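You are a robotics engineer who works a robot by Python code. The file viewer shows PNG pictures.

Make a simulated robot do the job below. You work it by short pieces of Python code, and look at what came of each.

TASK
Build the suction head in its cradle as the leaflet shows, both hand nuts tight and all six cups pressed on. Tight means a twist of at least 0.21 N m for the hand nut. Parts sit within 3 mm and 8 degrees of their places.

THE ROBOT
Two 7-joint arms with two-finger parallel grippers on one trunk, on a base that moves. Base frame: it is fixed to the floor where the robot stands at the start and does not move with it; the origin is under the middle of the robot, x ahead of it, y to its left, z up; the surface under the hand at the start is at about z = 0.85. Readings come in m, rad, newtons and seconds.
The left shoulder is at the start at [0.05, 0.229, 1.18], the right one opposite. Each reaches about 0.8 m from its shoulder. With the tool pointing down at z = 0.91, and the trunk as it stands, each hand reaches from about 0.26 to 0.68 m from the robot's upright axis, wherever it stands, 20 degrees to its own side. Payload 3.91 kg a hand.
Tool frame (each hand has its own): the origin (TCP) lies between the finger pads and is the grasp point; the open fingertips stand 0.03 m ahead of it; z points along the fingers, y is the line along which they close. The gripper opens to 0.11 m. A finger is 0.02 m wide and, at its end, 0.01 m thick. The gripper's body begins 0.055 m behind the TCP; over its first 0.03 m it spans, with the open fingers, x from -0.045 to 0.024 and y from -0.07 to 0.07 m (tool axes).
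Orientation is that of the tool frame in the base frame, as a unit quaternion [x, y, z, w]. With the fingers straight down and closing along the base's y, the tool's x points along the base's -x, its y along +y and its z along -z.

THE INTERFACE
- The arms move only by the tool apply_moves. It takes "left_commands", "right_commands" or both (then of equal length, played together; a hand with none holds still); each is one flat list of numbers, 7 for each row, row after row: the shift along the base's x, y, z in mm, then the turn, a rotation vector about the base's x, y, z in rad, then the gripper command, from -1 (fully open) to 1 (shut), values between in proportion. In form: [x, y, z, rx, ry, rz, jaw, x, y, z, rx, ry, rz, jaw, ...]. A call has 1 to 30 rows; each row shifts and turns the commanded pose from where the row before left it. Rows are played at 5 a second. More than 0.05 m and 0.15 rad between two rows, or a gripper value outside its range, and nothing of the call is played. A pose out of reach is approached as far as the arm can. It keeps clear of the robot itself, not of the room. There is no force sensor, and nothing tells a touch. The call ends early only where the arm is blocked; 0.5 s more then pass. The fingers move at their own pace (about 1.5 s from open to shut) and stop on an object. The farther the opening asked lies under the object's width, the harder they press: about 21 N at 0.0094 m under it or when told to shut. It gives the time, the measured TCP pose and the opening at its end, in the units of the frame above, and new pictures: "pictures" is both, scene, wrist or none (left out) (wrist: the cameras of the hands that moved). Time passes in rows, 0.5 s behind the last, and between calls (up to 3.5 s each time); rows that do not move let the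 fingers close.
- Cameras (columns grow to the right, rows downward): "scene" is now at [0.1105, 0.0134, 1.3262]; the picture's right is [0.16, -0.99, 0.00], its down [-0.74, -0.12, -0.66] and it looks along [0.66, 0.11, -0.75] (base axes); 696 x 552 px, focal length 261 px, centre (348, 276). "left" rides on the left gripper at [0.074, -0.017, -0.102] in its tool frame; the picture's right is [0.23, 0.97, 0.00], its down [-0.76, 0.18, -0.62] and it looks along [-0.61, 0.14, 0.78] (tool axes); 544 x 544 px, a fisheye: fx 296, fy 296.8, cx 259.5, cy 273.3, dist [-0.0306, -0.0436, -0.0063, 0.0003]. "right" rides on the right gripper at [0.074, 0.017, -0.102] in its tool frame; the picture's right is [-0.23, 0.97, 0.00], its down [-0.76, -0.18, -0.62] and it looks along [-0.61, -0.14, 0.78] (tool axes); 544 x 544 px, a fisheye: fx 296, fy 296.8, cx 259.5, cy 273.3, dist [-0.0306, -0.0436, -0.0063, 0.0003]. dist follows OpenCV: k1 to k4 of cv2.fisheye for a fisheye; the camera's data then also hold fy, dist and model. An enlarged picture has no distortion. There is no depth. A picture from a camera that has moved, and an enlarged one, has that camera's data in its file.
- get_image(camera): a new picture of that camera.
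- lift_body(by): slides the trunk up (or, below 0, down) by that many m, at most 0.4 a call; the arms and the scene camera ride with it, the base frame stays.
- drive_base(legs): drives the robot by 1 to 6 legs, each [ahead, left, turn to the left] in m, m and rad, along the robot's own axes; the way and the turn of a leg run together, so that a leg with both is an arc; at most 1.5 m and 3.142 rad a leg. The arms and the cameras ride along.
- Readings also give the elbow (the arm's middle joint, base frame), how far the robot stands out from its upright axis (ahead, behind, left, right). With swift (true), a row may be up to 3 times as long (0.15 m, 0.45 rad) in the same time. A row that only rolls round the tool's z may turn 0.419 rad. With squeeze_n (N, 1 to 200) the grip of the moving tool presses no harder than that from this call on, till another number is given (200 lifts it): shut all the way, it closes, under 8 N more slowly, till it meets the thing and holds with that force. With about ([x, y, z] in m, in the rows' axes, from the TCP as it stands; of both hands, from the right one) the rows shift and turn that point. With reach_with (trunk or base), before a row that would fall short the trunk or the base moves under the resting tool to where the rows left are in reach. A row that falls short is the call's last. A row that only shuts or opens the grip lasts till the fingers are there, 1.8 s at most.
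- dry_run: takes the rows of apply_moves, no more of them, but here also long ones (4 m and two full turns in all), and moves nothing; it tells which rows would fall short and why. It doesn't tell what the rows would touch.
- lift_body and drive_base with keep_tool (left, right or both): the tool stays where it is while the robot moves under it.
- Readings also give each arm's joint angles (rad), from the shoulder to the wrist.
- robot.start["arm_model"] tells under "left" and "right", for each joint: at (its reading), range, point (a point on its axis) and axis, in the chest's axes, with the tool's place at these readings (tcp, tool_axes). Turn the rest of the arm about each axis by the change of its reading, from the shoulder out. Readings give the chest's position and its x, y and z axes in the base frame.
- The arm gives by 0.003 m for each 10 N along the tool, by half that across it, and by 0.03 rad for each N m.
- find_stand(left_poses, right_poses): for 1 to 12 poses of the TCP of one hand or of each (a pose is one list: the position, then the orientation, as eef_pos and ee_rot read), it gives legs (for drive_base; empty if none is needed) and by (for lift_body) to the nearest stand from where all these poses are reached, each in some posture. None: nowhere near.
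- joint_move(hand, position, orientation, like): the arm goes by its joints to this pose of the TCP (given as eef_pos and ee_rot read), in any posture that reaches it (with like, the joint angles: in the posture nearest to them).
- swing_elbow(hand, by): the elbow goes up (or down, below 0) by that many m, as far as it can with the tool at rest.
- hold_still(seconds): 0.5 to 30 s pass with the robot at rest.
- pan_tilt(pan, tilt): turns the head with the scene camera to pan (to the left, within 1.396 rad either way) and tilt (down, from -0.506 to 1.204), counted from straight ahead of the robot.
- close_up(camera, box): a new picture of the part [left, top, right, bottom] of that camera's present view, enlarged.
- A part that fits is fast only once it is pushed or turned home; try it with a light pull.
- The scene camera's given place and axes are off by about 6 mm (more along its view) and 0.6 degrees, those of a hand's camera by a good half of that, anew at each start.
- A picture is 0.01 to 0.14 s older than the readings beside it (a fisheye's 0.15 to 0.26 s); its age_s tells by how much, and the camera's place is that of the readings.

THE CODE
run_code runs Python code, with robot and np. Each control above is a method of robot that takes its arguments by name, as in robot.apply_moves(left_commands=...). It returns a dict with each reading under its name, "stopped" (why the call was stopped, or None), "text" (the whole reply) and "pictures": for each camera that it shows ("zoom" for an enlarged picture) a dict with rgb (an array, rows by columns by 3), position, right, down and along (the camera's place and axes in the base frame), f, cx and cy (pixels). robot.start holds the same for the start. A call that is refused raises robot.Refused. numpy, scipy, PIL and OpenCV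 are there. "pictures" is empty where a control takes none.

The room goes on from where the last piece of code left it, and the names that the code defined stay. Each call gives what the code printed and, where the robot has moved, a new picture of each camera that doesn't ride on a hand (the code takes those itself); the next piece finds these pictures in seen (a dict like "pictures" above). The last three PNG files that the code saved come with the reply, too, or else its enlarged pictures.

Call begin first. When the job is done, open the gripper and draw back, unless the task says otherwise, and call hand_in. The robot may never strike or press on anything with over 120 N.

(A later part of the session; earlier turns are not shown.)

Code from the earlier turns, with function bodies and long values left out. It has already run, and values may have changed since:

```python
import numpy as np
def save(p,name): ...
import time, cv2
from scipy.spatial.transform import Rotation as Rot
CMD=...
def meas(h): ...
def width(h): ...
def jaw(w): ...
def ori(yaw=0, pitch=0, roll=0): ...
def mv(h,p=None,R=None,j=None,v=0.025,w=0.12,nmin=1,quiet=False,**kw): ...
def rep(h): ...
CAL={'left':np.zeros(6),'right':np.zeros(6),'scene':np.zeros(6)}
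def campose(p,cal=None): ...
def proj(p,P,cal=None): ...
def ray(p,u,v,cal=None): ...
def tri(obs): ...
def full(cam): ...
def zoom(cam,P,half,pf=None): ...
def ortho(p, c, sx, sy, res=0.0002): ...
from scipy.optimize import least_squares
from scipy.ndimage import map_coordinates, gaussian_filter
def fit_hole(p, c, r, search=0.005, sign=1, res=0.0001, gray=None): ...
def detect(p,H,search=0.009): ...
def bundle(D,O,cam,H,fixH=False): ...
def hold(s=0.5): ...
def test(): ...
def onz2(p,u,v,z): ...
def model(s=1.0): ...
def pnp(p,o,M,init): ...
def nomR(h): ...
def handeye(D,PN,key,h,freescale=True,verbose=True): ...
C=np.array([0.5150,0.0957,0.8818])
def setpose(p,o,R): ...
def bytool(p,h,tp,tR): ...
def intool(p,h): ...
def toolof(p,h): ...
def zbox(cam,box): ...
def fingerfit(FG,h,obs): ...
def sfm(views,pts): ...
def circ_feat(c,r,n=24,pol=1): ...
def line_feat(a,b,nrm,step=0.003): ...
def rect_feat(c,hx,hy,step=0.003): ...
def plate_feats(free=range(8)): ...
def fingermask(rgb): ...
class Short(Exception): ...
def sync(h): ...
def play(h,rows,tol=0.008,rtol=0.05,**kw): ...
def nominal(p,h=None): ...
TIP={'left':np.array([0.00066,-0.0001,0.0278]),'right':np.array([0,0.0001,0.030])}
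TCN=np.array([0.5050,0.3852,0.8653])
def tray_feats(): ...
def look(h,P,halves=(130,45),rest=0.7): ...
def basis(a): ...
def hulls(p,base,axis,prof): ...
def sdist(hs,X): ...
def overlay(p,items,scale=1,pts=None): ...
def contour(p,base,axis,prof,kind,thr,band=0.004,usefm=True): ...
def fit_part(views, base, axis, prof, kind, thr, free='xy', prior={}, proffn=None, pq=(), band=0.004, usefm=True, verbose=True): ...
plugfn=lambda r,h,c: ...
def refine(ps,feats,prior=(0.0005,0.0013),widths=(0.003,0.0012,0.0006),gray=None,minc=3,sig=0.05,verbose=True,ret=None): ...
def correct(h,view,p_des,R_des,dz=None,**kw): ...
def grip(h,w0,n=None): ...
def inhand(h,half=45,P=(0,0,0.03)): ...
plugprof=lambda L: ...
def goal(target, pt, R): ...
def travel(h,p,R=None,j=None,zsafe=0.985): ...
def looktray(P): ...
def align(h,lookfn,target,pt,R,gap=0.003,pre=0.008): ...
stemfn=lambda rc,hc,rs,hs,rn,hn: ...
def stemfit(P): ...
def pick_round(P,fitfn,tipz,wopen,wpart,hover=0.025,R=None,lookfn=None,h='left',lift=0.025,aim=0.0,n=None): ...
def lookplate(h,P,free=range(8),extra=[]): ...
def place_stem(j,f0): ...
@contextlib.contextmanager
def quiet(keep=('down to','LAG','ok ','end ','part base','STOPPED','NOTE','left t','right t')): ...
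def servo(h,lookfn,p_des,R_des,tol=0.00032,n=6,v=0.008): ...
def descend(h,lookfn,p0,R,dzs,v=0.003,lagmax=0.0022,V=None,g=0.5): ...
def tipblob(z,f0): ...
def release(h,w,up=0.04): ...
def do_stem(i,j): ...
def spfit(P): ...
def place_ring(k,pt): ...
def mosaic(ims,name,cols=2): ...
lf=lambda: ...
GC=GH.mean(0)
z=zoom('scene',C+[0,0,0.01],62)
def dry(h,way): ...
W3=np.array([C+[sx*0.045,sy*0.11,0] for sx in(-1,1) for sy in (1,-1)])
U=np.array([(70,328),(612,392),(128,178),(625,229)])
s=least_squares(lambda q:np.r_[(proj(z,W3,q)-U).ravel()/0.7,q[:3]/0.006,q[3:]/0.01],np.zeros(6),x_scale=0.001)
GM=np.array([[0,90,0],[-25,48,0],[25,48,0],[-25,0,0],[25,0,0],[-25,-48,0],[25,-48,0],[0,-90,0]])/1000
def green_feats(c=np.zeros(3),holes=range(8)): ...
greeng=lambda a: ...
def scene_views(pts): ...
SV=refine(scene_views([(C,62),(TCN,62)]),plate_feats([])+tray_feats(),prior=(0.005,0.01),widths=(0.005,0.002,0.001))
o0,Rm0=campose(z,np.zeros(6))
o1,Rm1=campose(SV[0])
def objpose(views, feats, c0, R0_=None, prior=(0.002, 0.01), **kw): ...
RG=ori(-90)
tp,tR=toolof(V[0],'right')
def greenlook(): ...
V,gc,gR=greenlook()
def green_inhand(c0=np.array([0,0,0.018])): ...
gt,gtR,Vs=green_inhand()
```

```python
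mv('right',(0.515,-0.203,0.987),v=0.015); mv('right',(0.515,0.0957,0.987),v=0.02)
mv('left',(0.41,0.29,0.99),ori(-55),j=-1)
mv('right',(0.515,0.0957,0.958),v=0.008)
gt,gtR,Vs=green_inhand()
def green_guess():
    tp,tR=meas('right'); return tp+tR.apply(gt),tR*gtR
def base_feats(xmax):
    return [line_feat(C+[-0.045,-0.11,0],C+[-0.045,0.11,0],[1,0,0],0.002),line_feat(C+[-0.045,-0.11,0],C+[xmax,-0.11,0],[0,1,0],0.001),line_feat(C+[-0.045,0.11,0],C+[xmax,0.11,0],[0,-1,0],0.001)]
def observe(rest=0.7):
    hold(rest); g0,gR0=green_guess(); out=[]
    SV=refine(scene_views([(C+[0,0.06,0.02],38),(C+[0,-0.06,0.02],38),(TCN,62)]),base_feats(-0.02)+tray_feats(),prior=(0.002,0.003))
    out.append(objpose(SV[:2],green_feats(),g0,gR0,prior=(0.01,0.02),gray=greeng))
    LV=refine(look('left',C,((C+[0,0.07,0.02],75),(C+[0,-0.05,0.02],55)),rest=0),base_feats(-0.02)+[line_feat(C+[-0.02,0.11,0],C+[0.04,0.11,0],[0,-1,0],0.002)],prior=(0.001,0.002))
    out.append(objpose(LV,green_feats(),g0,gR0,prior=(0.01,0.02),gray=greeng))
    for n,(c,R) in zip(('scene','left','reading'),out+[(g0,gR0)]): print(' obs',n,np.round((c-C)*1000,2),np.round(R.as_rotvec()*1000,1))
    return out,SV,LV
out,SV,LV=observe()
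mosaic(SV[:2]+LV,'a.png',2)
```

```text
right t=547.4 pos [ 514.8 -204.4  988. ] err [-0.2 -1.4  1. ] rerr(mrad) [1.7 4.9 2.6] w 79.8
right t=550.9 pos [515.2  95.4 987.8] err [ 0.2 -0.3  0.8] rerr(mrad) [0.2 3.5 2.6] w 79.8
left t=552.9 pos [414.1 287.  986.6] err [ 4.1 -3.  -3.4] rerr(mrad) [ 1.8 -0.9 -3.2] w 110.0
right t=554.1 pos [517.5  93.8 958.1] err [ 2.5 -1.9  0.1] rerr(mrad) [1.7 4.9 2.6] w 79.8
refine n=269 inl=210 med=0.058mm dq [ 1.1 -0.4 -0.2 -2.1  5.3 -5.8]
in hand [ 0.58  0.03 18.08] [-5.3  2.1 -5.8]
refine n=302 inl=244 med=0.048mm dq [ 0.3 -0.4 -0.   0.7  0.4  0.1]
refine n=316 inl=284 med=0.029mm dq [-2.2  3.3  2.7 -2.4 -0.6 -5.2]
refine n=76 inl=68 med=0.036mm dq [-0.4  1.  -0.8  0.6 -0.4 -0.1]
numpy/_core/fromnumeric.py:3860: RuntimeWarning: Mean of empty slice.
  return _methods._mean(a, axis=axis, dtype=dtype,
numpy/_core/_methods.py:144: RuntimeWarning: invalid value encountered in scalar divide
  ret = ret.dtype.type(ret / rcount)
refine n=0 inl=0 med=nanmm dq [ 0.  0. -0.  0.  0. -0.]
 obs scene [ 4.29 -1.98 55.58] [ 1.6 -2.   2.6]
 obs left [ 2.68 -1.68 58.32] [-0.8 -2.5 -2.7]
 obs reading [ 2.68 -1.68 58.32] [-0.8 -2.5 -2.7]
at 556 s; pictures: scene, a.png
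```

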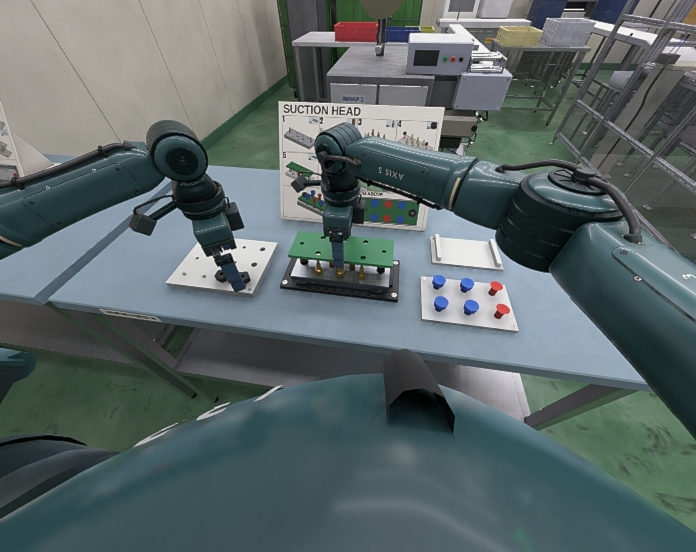

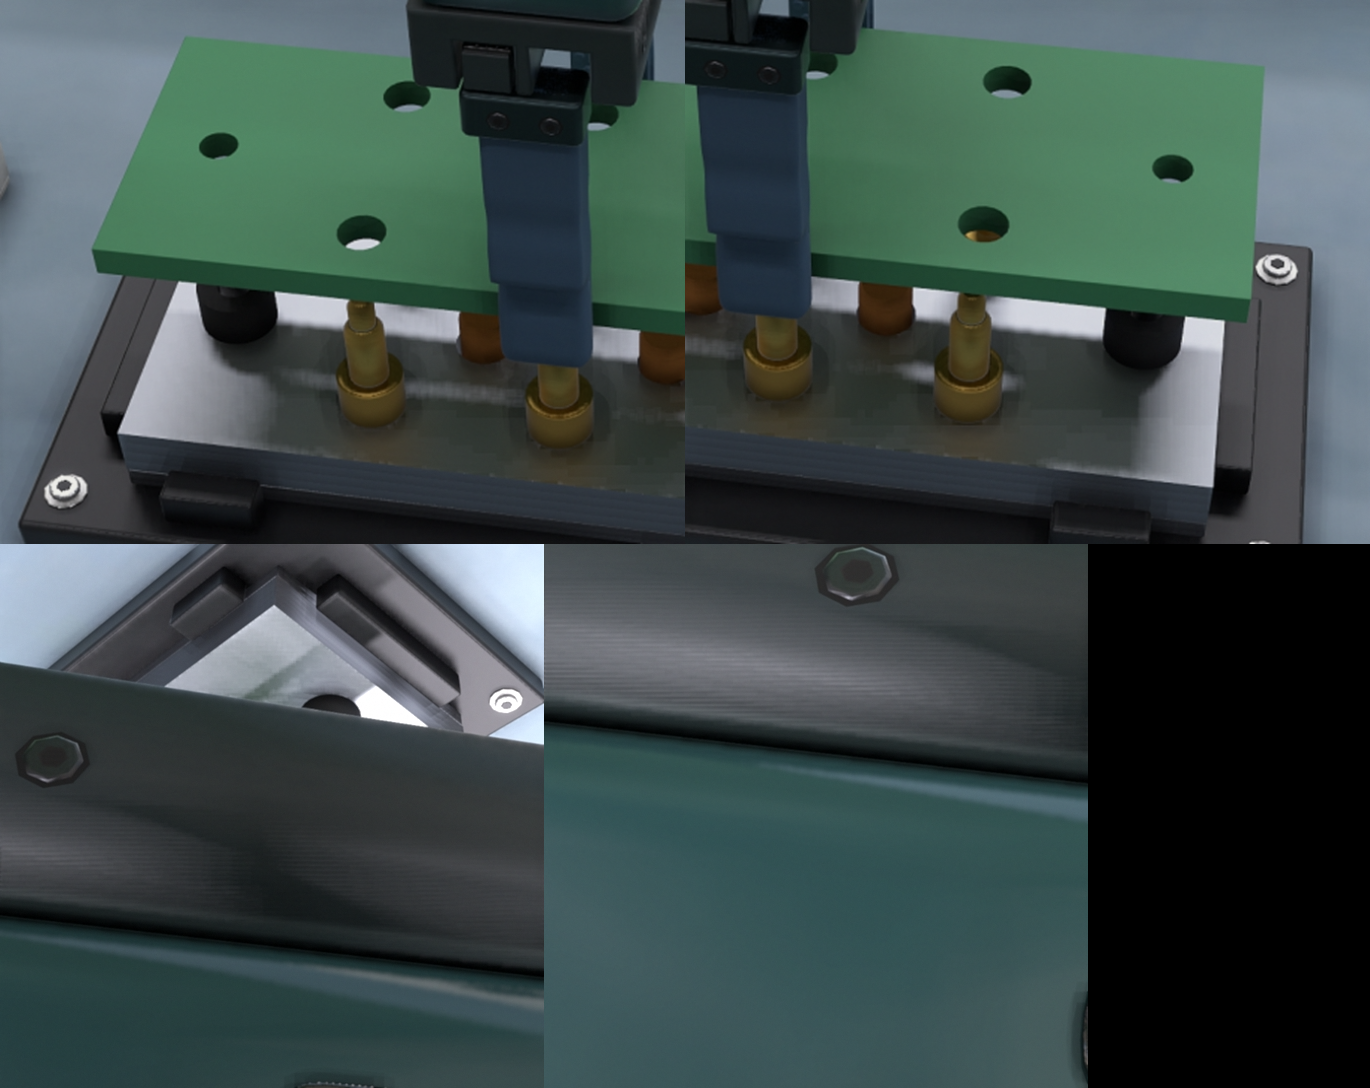

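```python
mv('left',(0.41,0.29,1.03),ori(-55,-26))
out,SV,LV=observe()
mosaic(LV,'a.png',2)
```

```text
left t=556.7 pos [ 414.1  290.2 1027.1] err [ 4.1  0.2 -2.9] rerr(mrad) [-0.7 -5.2  0.5] w 110.0
refine n=373 inl=311 med=0.046mm dq [ 0.3 -0.7 -0.1  1.2  0.4  0.5]
refine n=321 inl=287 med=0.033mm dq [-2.2  3.4  2.8 -2.4 -0.3 -5.3]
refine n=223 inl=217 med=0.030mm dq [-0.2  1.1 -0.9  1.1 -0.  -0.3]
refine n=449 inl=427 med=0.038mm dq [ 1.7  0.9 -0.8 -1.6 -1.4 -4.1]
 obs scene [ 4.25 -1.92 55.58] [ 1.6 -2.2  2.7]
 obs left [ 1.85 -1.45 58.38] [ 0.8 -1.1  1.4]
 obs reading [ 2.58 -1.58 58.32] [-0.8 -2.5 -2.7]
at 557 s; pictures: scene, a.png
```

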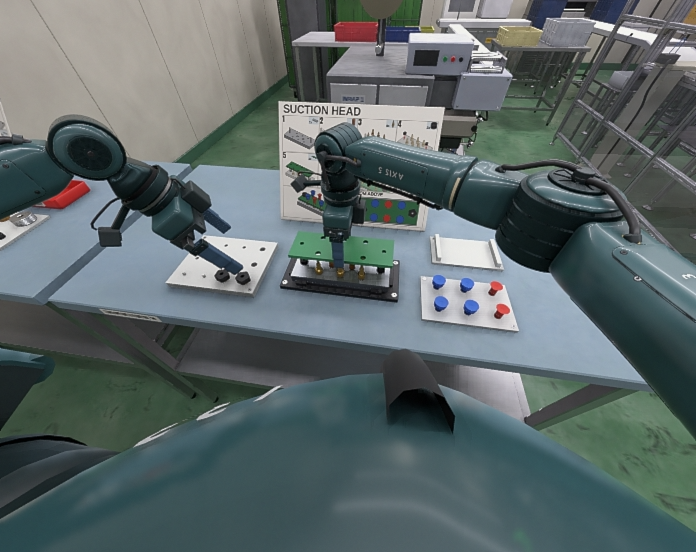

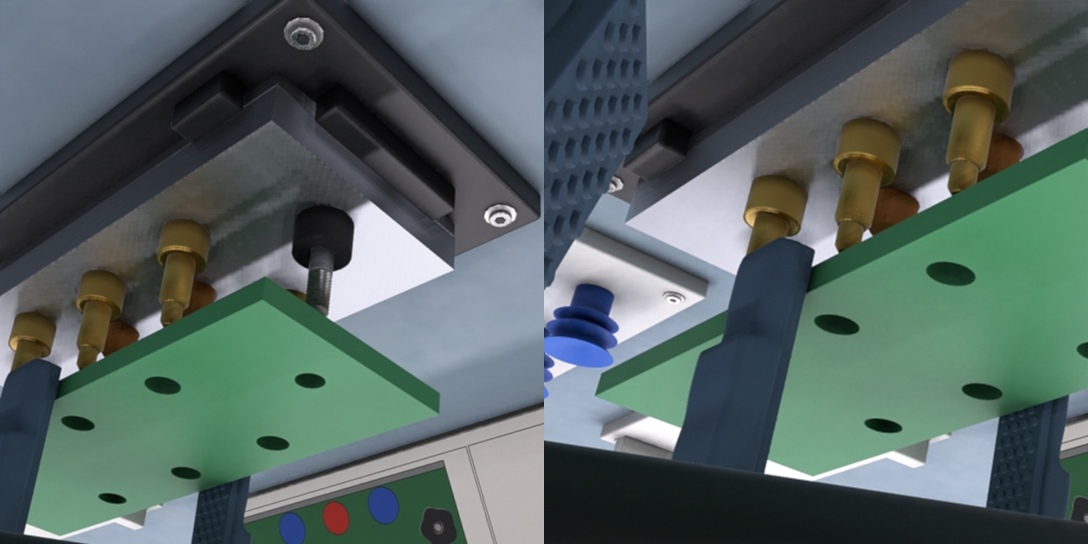

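```python
c,R=out[1]; P_=c+R.apply([-0.04,0.11,0])
print([(t,np.round(proj(LV[0],P_-[0,0,t/1000]),1)) for t in (0,6,7,8)])
def gpose():
    with quiet(('obs',)): out,SV,LV=observe()
    A=np.zeros((3,3)); b=np.zeros(3)
    for (c,R),v,sd in zip(out,(SV[0],LV[0]),(3.0,1.5)):
        d=c-v['position']; d/=np.linalg.norm(d); M=(np.eye(3)-np.outer(d,d))/0.2**2+np.outer(d,d)/sd**2; A+=M; b+=M@c
    c=np.linalg.solve(A,b); rv=(out[0][1].as_rotvec()+out[1][1].as_rotvec())/2
    print('GREEN',np.round((c-C)*1000,2),np.round(rv*1000,1)); return c,rv,SV,LV
def gservo(ztop,n=5,tol=0.0003):
    for i in range(n+1):
        c,rv,SV,LV=gpose(); e=C+[0,0,ztop]-c
        if (np.linalg.norm(e[:2])<tol and abs(e[2])<0.001 and abs(rv[2])<0.003 and np.linalg.norm(rv)<0.007) or i==n: break
        g=1.0 if np.linalg.norm(e)>0.002 else 0.6
        dr=-rv*0.7*(np.abs(rv)>0.002)
        mv('right',CMD['right']['p']+g*e,Rot.from_rotvec(dr)*CMD['right']['R'],v=0.004,quiet=True)
    return c,rv,SV,LV
with quiet(('GREEN','STOP','NOTE')): c,rv,SV,LV=gservo(0.049)
mosaic(SV[:2]+LV,'a.png',2)
```

```text
[(0, array([261.9, 299. ])), (6, array([264.3, 280.8])), (7, array([264.7, 277.8])), (8, array([265.1, 274.8]))]
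GREEN [ 2.24 -2.33 57.75] [ 1.2 -1.4  2.2]
GREEN [-0.87  1.51 48.79] [ 1.1 -0.8  2.3]
GREEN [-0.57  0.53 49.22] [ 1.4 -1.1  2.3]
GREEN [-0.54  0.58 48.53] [ 1.  -1.1  2.1]
GREEN [-0.51  0.07 49.14] [ 1.1 -1.1 -7. ]
GREEN [-0.18  0.07 49.02] [ 1.2 -0.8  2.3]
at 564 s; pictures: scene, a.png
```

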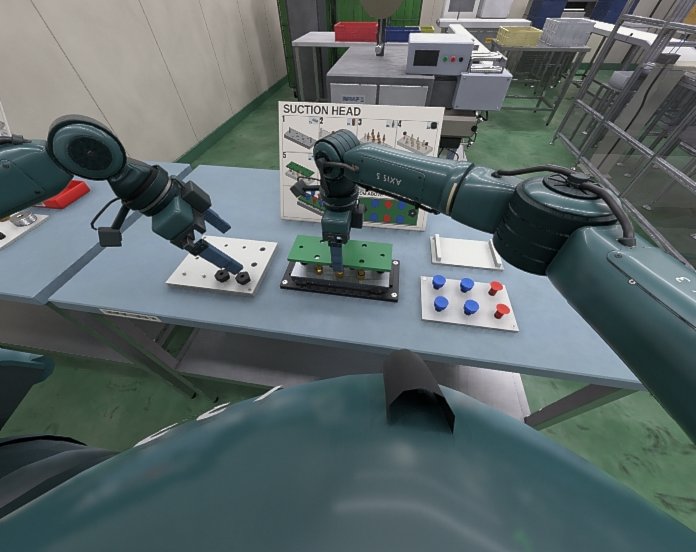

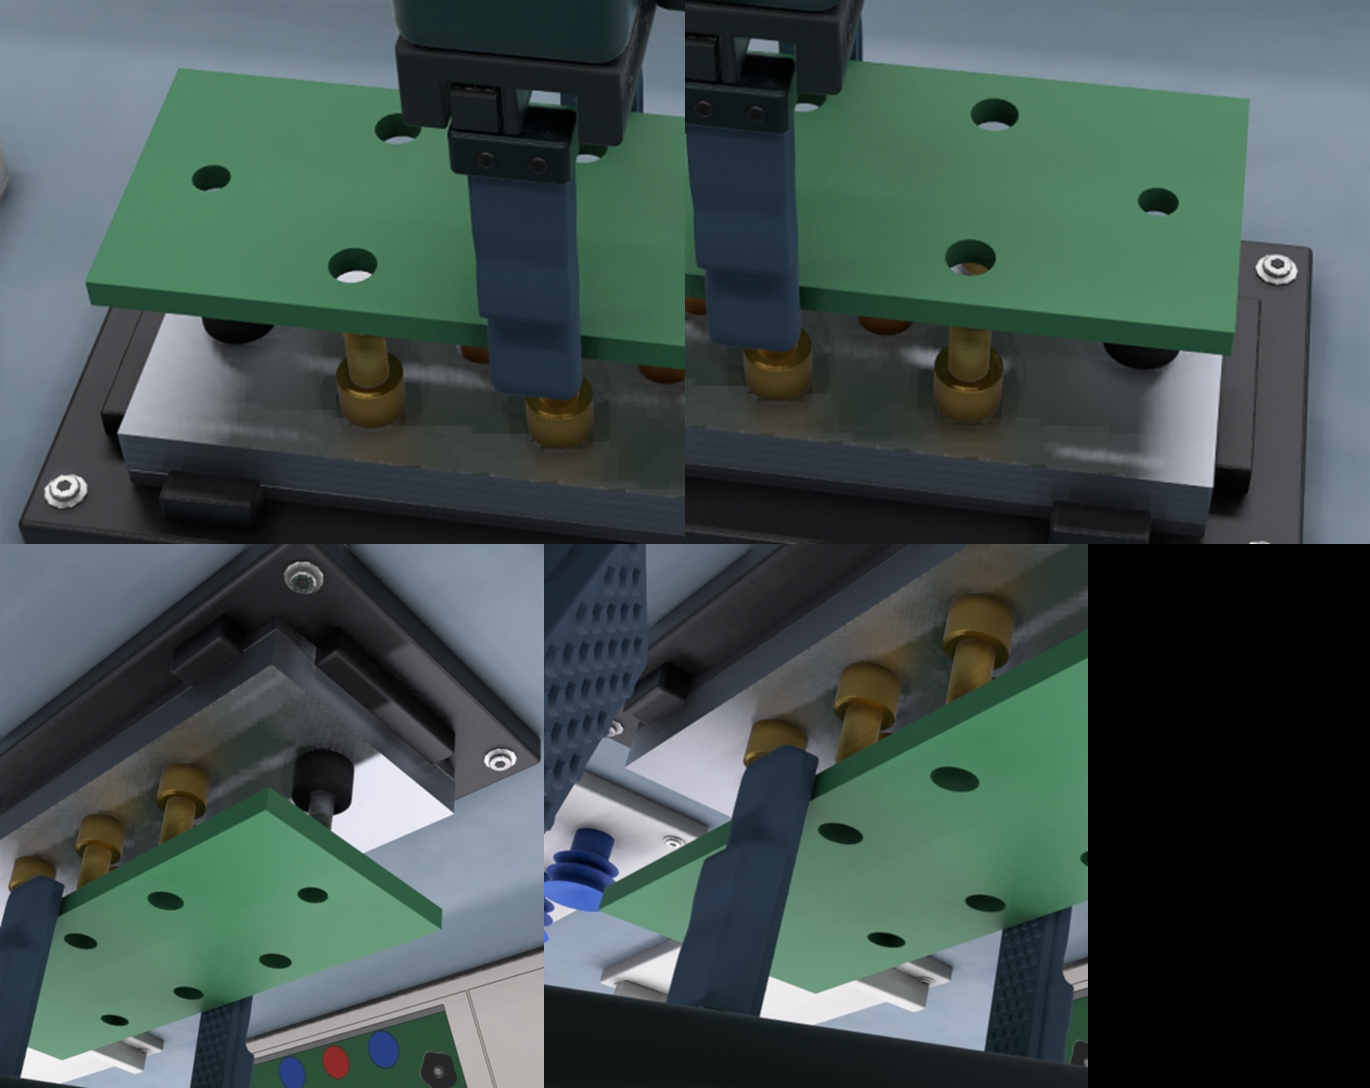

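```python
def gdown(z0,dzs,c):
    zt=z0
    for dz in dzs:
        zt-=dz; e=C-c; d=0.5*np.clip(e,-0.001,0.001); d[2]=-dz
        mv('right',CMD['right']['p']+d,v=0.002,quiet=True)
        c,rv,SV,LV=gpose(); lag=c[2]-C[2]-zt; print('GREEN lag',round(lag*1000,2))
        if lag>0.0018 or np.linalg.norm(rv[:2])>0.012: return False,c,rv,SV,LV
    return True,c,rv,SV,LV
with quiet(('GREEN','STOP','NOTE')): ok,c,rv,SV,LV=gdown(0.049,[0.005,0.003,0.004,0.003,0.004,0.003,0.003,0.004],c)
print(ok); mosaic(SV[:2]+LV,'a.png',2)
```

```text
GREEN [ 0.11 -0.35 44.14] [ 1.  -0.7  2.2]
GREEN lag 0.14
GREEN [-0.2  -0.04 41.16] [ 0.8 -0.7  2. ]
GREEN lag 0.16
GREEN [-0.01 -0.01 37.35] [ 0.7 -0.6  1.9]
GREEN lag 0.35
GREEN [ 0.15 -0.02 34.54] [ 0.8 -0.2  2.1]
GREEN lag 0.54
GREEN [ 0.37 -0.08 30.58] [ 0.8 -0.4  2.1]
GREEN lag 0.58
GREEN [-0.44 -0.26 27.19] [ 0.5 -0.4  1.4]
GREEN lag 0.19
GREEN [-0.36 -0.15 24.41] [ 0.8 -0.6  1.8]
GREEN lag 0.41
GREEN [ 0.17 -0.14 20.33] [ 0.5 -0.6  1.4]
GREEN lag 0.33
True
at 577 s; pictures: scene, a.png
```

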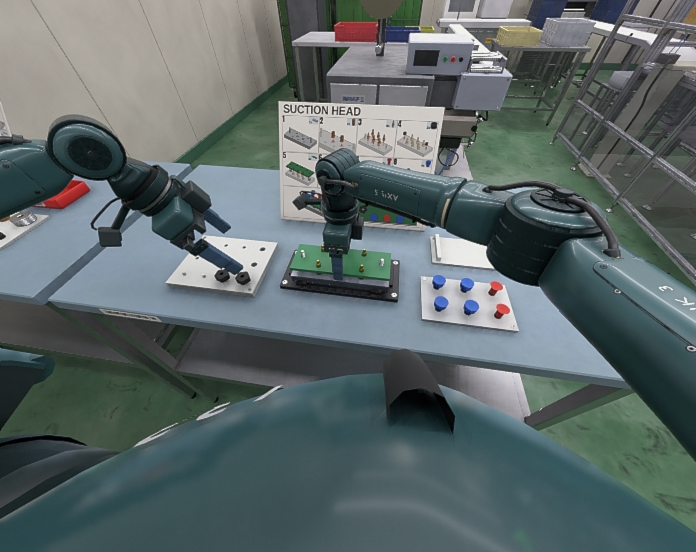

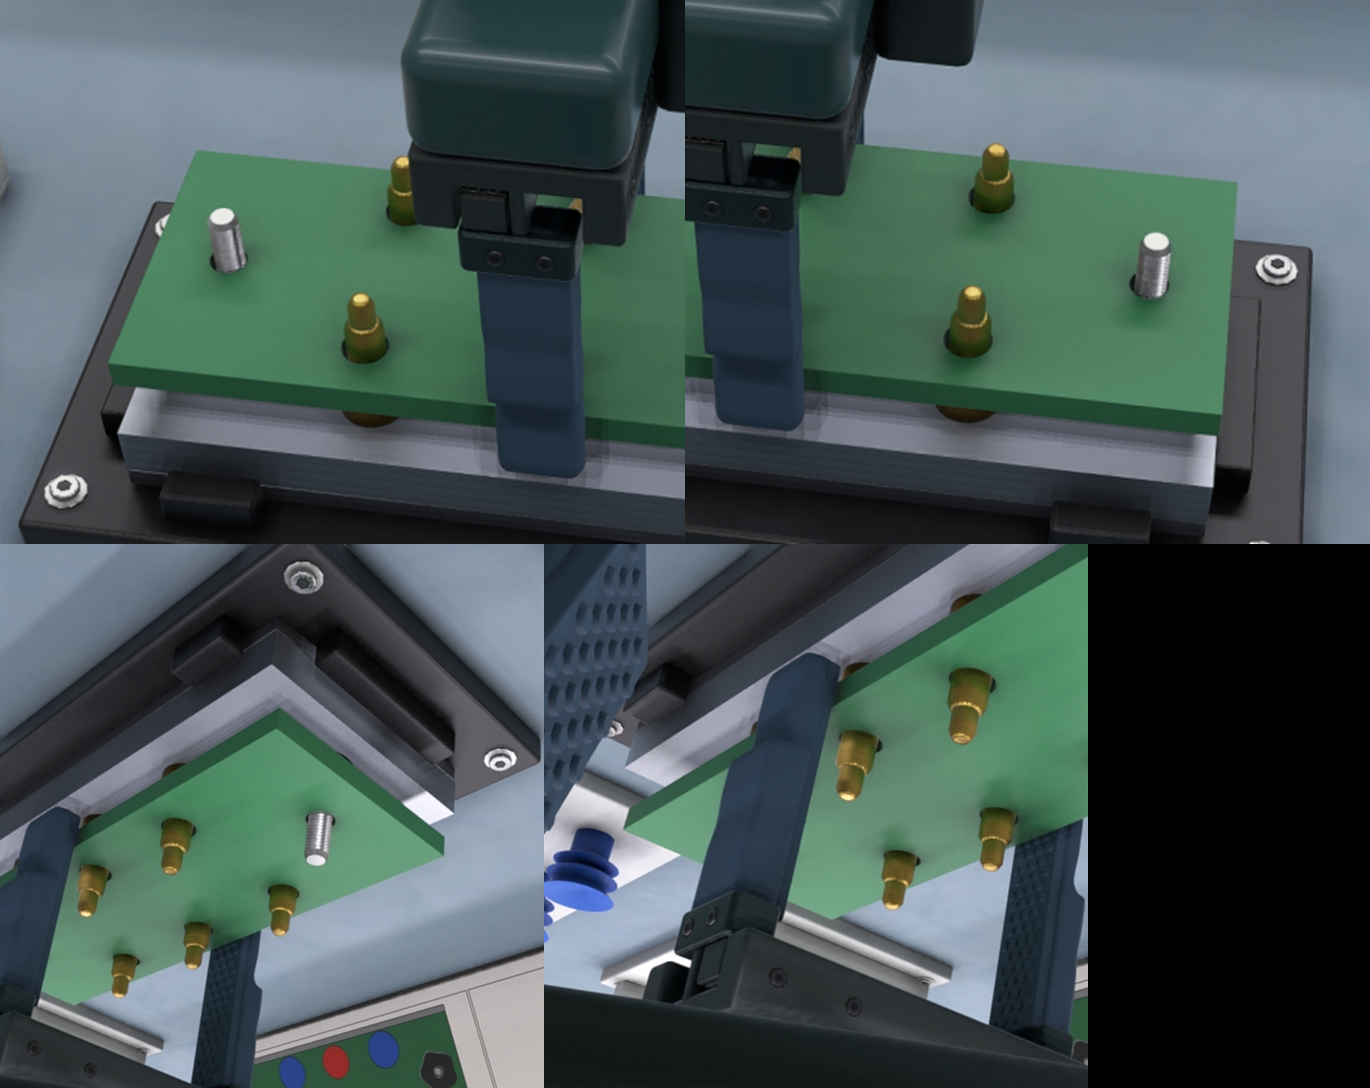

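```python
with quiet(('GREEN','STOP','NOTE')): ok,c,rv,SV,LV=gdown(0.020,[0.0015],c)
gsave=(c,Rot.from_rotvec(rv))
mv('right',j=jaw(0.10)); hold(0.5)
mv('right',CMD['right']['p']+[0,0,0.07],v=0.01)
mv('right',(0.47,-0.2,1.03),ori(-45))
def green_guess(): return gsave
c,rv,SV,LV=gpose()
mosaic(SV[:2]+LV,'a.png',2)
```

```text
GREEN [ 0.36 -0.12 19.47] [ 0.8 -1.   1.4]
GREEN lag 0.97
right t=578.8 pos [514.6  94.7 919.9] err [ 0.2 -2.2  1. ] rerr(mrad) [0.2 3.5 4. ] w 99.7
right t=581.2 pos [515.2  93.8 988.8] err [ 0.8 -3.1 -0.1] rerr(mrad) [0.2 3.5 4. ] w 99.7
right t=584.2 pos [ 470.4 -200.6 1030.5] err [ 0.4 -0.6  0.5] rerr(mrad) [ 3.7 -1.5  5.8] w 99.7
 obs scene [ 2.24  0.26 17.32] [ 1.7 -1.4  2.3]
 obs left [ 0.01  0.57 20.08] [ 0.3 -1.   1. ]
 obs reading [ 0.36 -0.12 19.47] [ 0.8 -1.   1.4]
GREEN [ 0.36 -0.14 19.49] [ 1.  -1.2  1.7]
at 585 s; pictures: scene, a.png
```

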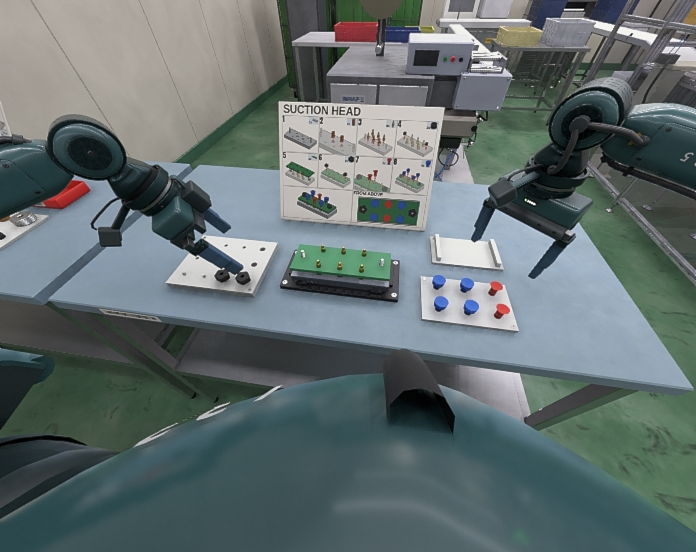

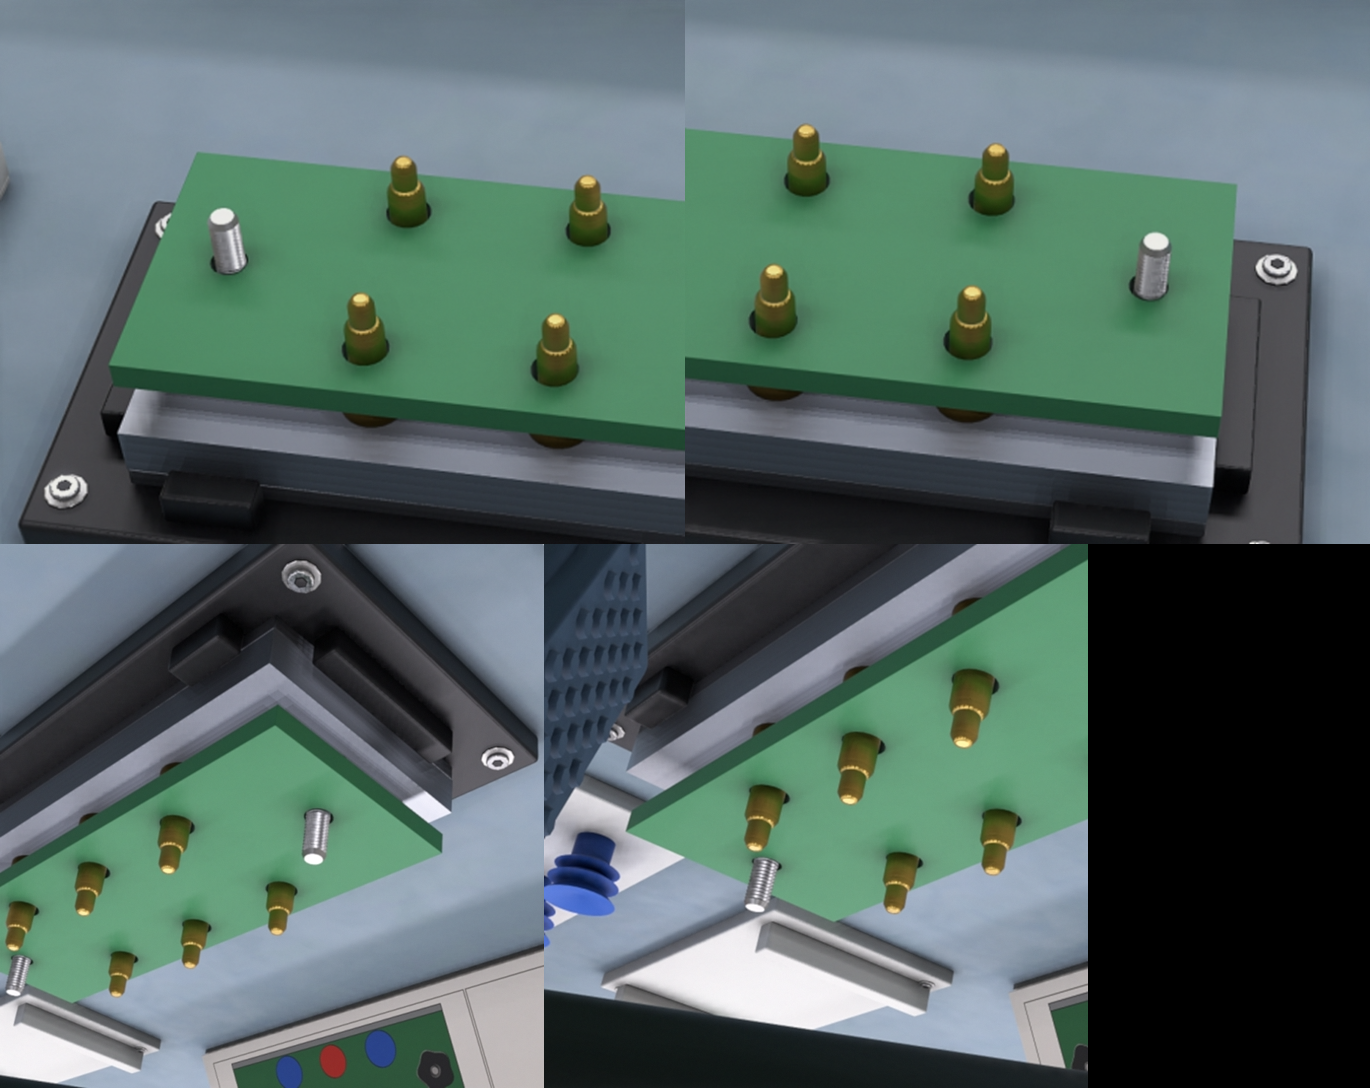

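```python
GCc=C+[0.0003,-0.0001,0.0197]
NP=[np.array([0.4497,0.3102,TCN[2]]),np.array([0.4497,0.3602,TCN[2]])]
def looktray(P,half=45):
    V=look('left',P,(((0.43,0.30,TCN[2]),70),((0.44,0.46,TCN[2]),70),((0.505,0.335,TCN[2]),60),((0.505,0.435,TCN[2]),60),half))
    return refine(V,tray_feats())[::-1]
mv('left',(0.42,0.31,1.0),ori(0),jaw(0.06))
mv('left',(0.40,0.31,0.94),ori(0))
Va=looktray(NP[0]+[0,0,0.012],50)[0]
mv('left',(0.50,0.325,0.94),ori(0))
Vb=looktray(NP[0]+[0,0,0.012],55)[0]
mv('left',(0.45,0.31,0.94),ori(0))
Vc=looktray(NP[0]+[0,0,0.012],50)[0]
ztop=TCN[2]+0.018
mosaic([Va,Vb,Vc]+[ortho(v,[NP[0][0],NP[0][1],ztop],0.0544,0.0544,0.0001)[0] for v in (Va,Vb,Vc)],'a.png',3)
```

```text
left t=587.0 pos [422.8 308.2 995.8] err [ 2.8 -1.8 -4.2] rerr(mrad) [ 4. -4. -2.] w 60.6
left t=588.1 pos [403.9 310.4 935.3] err [ 3.9  0.4 -4.7] rerr(mrad) [ 2. -4. -4.] w 60.6
refine n=190 inl=190 med=0.028mm dq [-0.3 -0.9 -0.2 -0.5  0.3 -1. ]
left t=590.2 pos [503.6 325.3 938.5] err [ 3.6  0.3 -1.5] rerr(mrad) [ 4. -2. -6.] w 60.6
refine n=206 inl=190 med=0.043mm dq [ 1.1 -0.3 -0.8 -1.2 -0.4 -1.4]
left t=591.8 pos [451.6 309.9 935.9] err [ 1.6 -0.1 -4.1] rerr(mrad) [ 2. -6. -4.] w 60.6
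refine n=188 inl=184 med=0.046mm dq [-0.2 -0.2 -0.4 -0.5  0.3 -0.5]
at 593 s; pictures: scene, a.png
```

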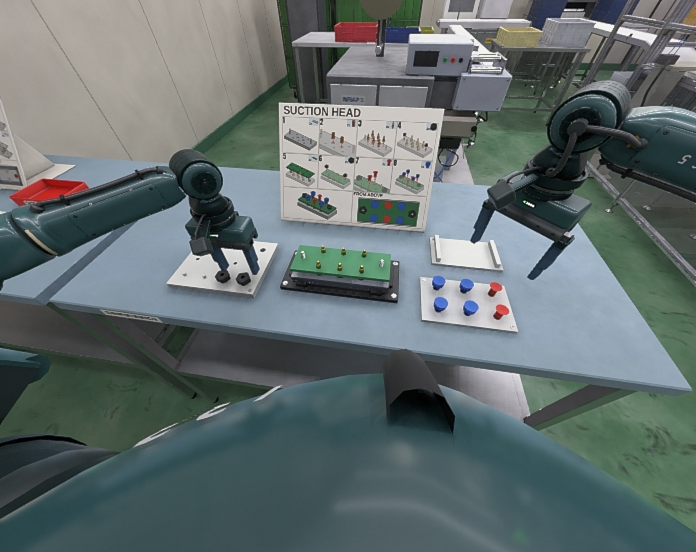

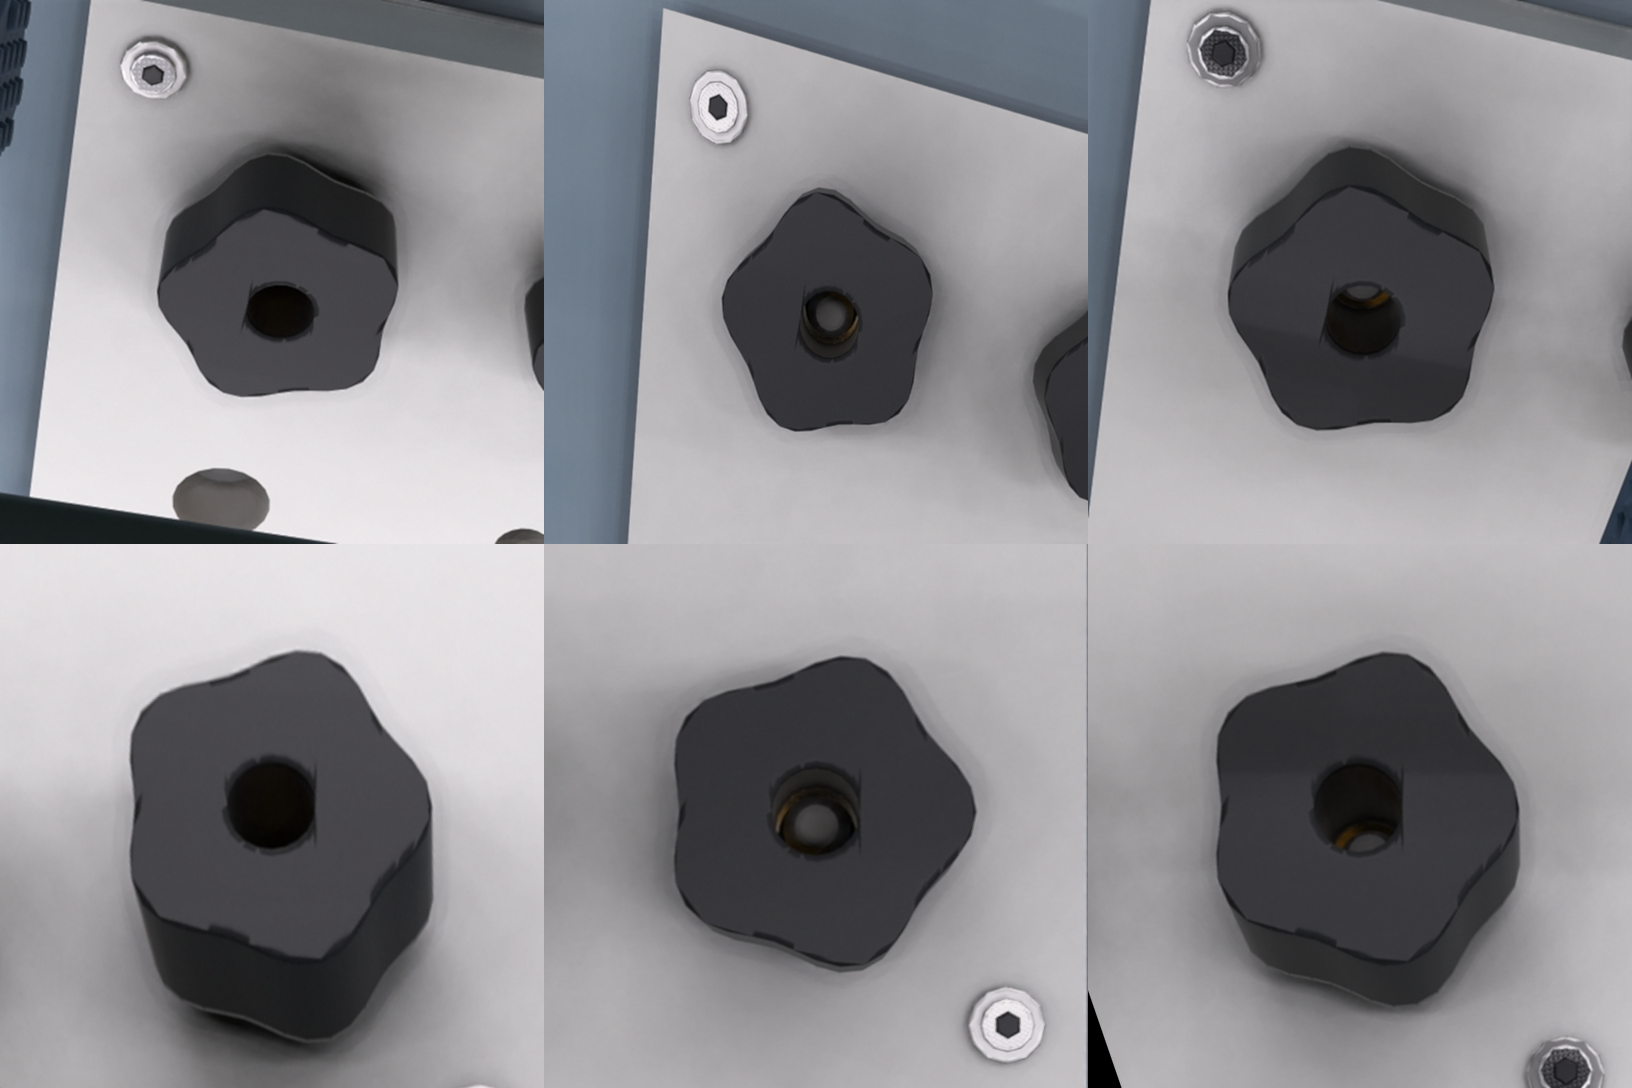

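```python
NUT=dict(r0=14.8,r1=1.2,r2=0.0,z0=7.0,z1=19.0)
def nut_r(th,M=None):
    M=M or NUT; return M['r0']+M['r1']*np.cos(5*th)+M['r2']*np.cos(10*th)
def rays(p,X):
    o,Rm=campose(p); d=np.c_[(X[:,0]-p['cx'])/p['f'],(X[:,1]-p['cy'])/p['f'],np.ones(len(X))]@Rm.T; return o,d
def nut_sd(p,X,b,ang,M=None,up=1):
    M=M or NUT; o,d=rays(p,X); best=np.full(len(X),1e9)
    for z in np.linspace(M['z0'],M['z1'],13):
        Q=o+d*((b[2]+up*z/1000-o[2])/d[:,2])[:,None]-b
        best=np.minimum(best,np.hypot(Q[:,0],Q[:,1])*1000-nut_r(np.arctan2(Q[:,1],Q[:,0])-ang,M))
    return best
def nut_edge(p,b,up=1):
    a=gaussian_filter(p['rgb'].astype(np.float32),(0.7,0.7,0)); g=a[...,1]; K=3
    u,v=proj(p,b+up*np.array([0,0,0.019])); H,W=g.shape; sc=p['f']/np.linalg.norm(b-p['position'])
    Y,Xg=np.mgrid[:H,:W]; rr=np.hypot(Xg-u,Y-v)/sc; lev=np.median(g[(rr>0.006)&(rr<0.010)])
    S=cv2.resize(g,None,fx=K,fy=K,interpolation=cv2.INTER_CUBIC)
    cs,_=cv2.findContours((S<lev+28).astype(np.uint8),cv2.RETR_LIST,cv2.CHAIN_APPROX_NONE)
    X=(np.vstack([c[:,0,:] for c in cs if len(c)>100])[::4]+.5)/K-.5
    X=X[(X[:,0]>5)&(X[:,0]<W-6)&(X[:,1]>5)&(X[:,1]<H-6)]
    fm=cv2.dilate(fingermask(p['rgb']).astype(np.uint8),np.ones((7,7)))>0; X=X[~fm[X[:,1].astype(int),X[:,0].astype(int)]]
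    gy,gx=np.gradient(g); m=np.hypot(gx,gy)[np.round(X[:,1]).astype(int),np.round(X[:,0]).astype(int)]
    return X[m>5]
def nut_fit(views,b,free='xy',ang=None,shape=False,up=1,verbose=True,band=4):
    if isinstance(views,dict): views=[views]
    b=np.array(b,float); Xs=[nut_edge(p,b,up) for p in views]
    Xs=[X[np.abs(nut_sd(p,X,b,0,dict(NUT,r1=0),up))<band] for p,X in zip(views,Xs)]
    def unpack(q):
        d=dict(zip(free,q[1:])); M=dict(NUT)
        if shape: M.update(zip(('r0','r1','r2','z0','z1'),q[1+len(free):]))
        return b+np.array([d.get(k,0) for k in 'xyz'])/1000,q[0]*0.1,M
    def res(q):
        bb,a,M=unpack(q); return np.concatenate([nut_sd(p,X,bb,a,M,up) for p,X in zip(views,Xs)])
    best=None
    for a0 in ([ang] if ang is not None else np.radians([0,18,36,54])):
        q=np.r_[a0*10,np.zeros(len(free)),[NUT[k] for k in ('r0','r1','r2','z0','z1')] if shape else []]
        for fs in (0.8,0.12): s=least_squares(res,q,loss='cauchy',f_scale=fs,max_nfev=20); q=s.x
        if best is None or s.cost<best.cost: best=s
    bb,a,M=unpack(best.x)
    if verbose: print('nut n',[len(X) for X in Xs],'inl',(np.abs(best.fun)<0.2).sum(),'base',np.round(bb*1000,2),'ang %.1f'%(np.degrees(a)%72),{k:round(float(x),2) for k,x in M.items()} if shape else '')
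    return bb,a,M,Xs
def nut_ov(p,b,ang,X=None,up=1):
    im=p['rgb'].copy(); th=np.linspace(0,2*np.pi,200)
    for z in (NUT['z0'],NUT['z1']):
        r=nut_r(th-ang)/1000; uv=proj(p,b+np.c_[r*np.cos(th),r*np.sin(th),np.full(200,up*z/1000)])
        for x,y in uv[::2]: cv2.circle(im,(int(round(x)),int(round(y))),0,(255,255,0),-1)
    if X is not None:
        for x,y in X[::4]: cv2.circle(im,(int(round(x)),int(round(y))),1,(255,0,255),-1)
    return im
nb,na,M,Xs=nut_fit([Va,Vb,Vc],NP[0],'xy',np.radians(-90),True); NUT=M
mosaic([nut_ov(v,nb,na,X) for v,X in zip((Va,Vb,Vc),Xs)],'a.png',3)
th=np.linspace(0,2*np.pi,3600)
for d in (0,6,12,18): r=nut_r(th-np.radians(d)); print(d,(r*np.cos(th)).max(),(r*np.cos(th)).min())
```

```text
nut n [392, 474, 523] inl 1345 base [450.1  310.26 865.3 ] ang 54.0 {'r0': 14.75, 'r1': 1.13, 'r2': 0.02, 'z0': 5.79, 'z1': 18.66}
0 15.895737463128992 -14.02778187474222
6 15.838844883727921 -14.554746980591
12 15.669684036219234 -15.016913789371388
18 15.392944912484412 -15.392930731696602
at 593 s; pictures: a.png
```

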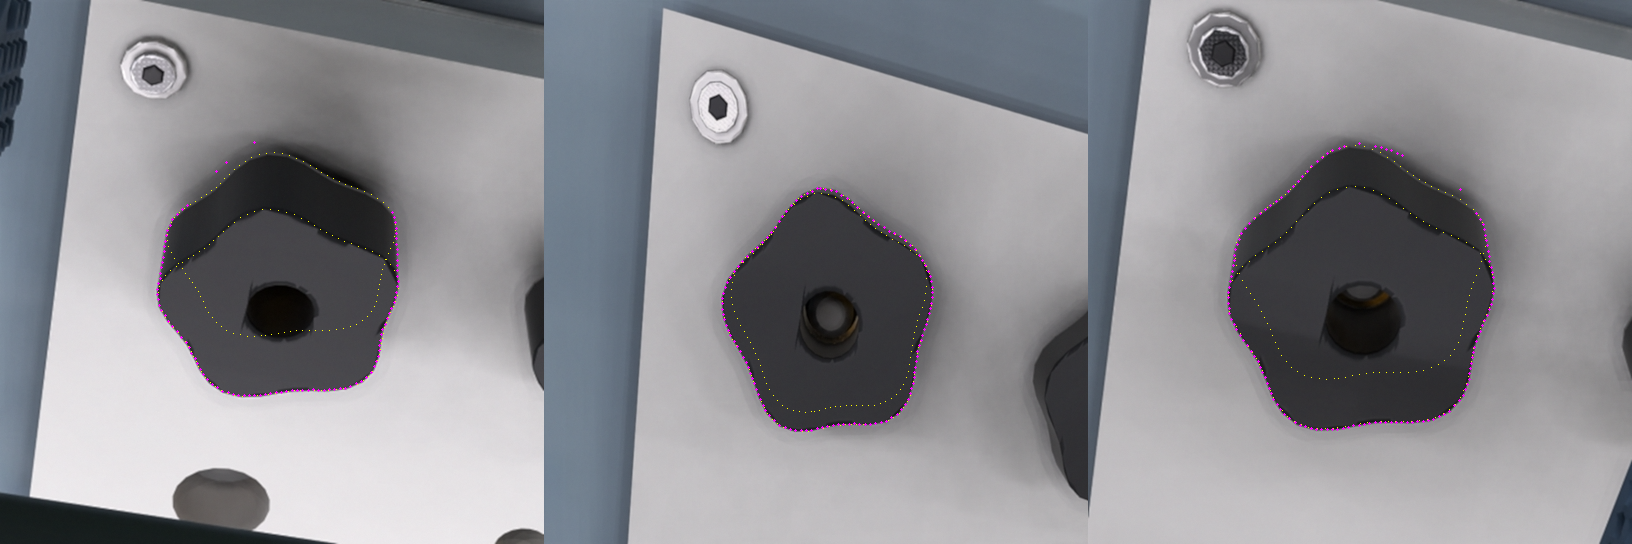

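```python
def pick_nut(P):
    h='left'; tip=TIP[h]; tipz=TCN[2]+0.005; R=ori(0)
    off=CMD[h]['p']-meas(h)[0]
    travel(h,goal([P[0],P[1],tipz+0.03],tip,R)+off,R,jaw(0.044),zsafe=0.94 if abs(CMD[h]['p'][1]-P[1])<0.06 else 0.985)
    for i,dz in enumerate((0.003,0,0,0,0)):
        V=looktray(P+[0,0,0.012],55); b,a,_,Xs=nut_fit(V[0],P); P=b
        yaw=(np.degrees(a)+90+36)%72-36; R=ori(yaw); pt=np.array([0.0003,tip[1]+0.0006,tip[2]])
        tp,tR=toolof(V[0],h); bt=tR.inv().apply(b-tp); print('part base in tool',np.round(bt*1000,2),'yaw',round(yaw,1))
        if i>=2 and (abs(bt[1]-pt[1])<0.0004 and abs(bt[0]-pt[0])<0.0008 or i==4): break
        correct(h,V[0],goal([b[0],b[1],tipz+dz],pt,R),R,v=0.006)
    grip(h,0.031)
    zi0=inhand(h,55,(0,0,0.02))
    mv(h,CMD[h]['p']+[0,0,0.02],v=0.004,quiet=True); mv(h,CMD[h]['p']+[0,0,0.02],v=0.01,quiet=True); hold(0.7)
    zi=inhand(h,55,(0,0,0.02))
    return bt,zi0,zi
with quiet(('part base','left t','nut n','STOP','NOTE')): bt,zi0,zi=pick_nut(NP[0])
fs=[nut_fit(z,bt,'xy',np.radians(-90),up=-1) for z in (zi0,zi)]
for z in (zi0,zi):
    c,R_,e=fit_hole(z,bt-[0,0,0.01866],0.0045,0.002); print(np.round(c*1000,2),R_*1000,e*1000)
mosaic([nut_ov(z,f[0],f[1],f[3][0],-1) for z,f in zip((zi0,zi),fs)]+[zoom('scene',meas('left')[0]-[0,0,0.025],25)],'a.png',3)
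```

```text
nut n [490] inl 460 base [450.08 310.23 865.3 ] ang 54.1 
part base in tool [ 1.24  0.46 62.61] yaw 0.1
nut n [426] inl 376 base [450.09 310.19 865.3 ] ang 53.9 
part base in tool [ 0.08  1.9  35.81] yaw -0.1
nut n [424] inl 379 base [450.16 310.23 865.3 ] ang 53.9 
part base in tool [-0.12  0.76 32.89] yaw -0.1
left t=600.2 pos [450.9 310.8 900.2] err [ 3.1 -1.1 -2.1] rerr(mrad) [ 0.2 -2.9 -2.9] w 29.8
nut n [276] inl 221 base [-0.06  0.06 32.89] ang 54.0 
nut n [427] inl 414 base [-0.13  0.04 32.89] ang 53.9 
[-0.19 -0.05 14.23] 4.969488965292759 0.06842150092822587
[-0.55  0.1  14.23] 4.6780665691221115 0.14886445792627934
at 603 s; pictures: scene, a.png
```

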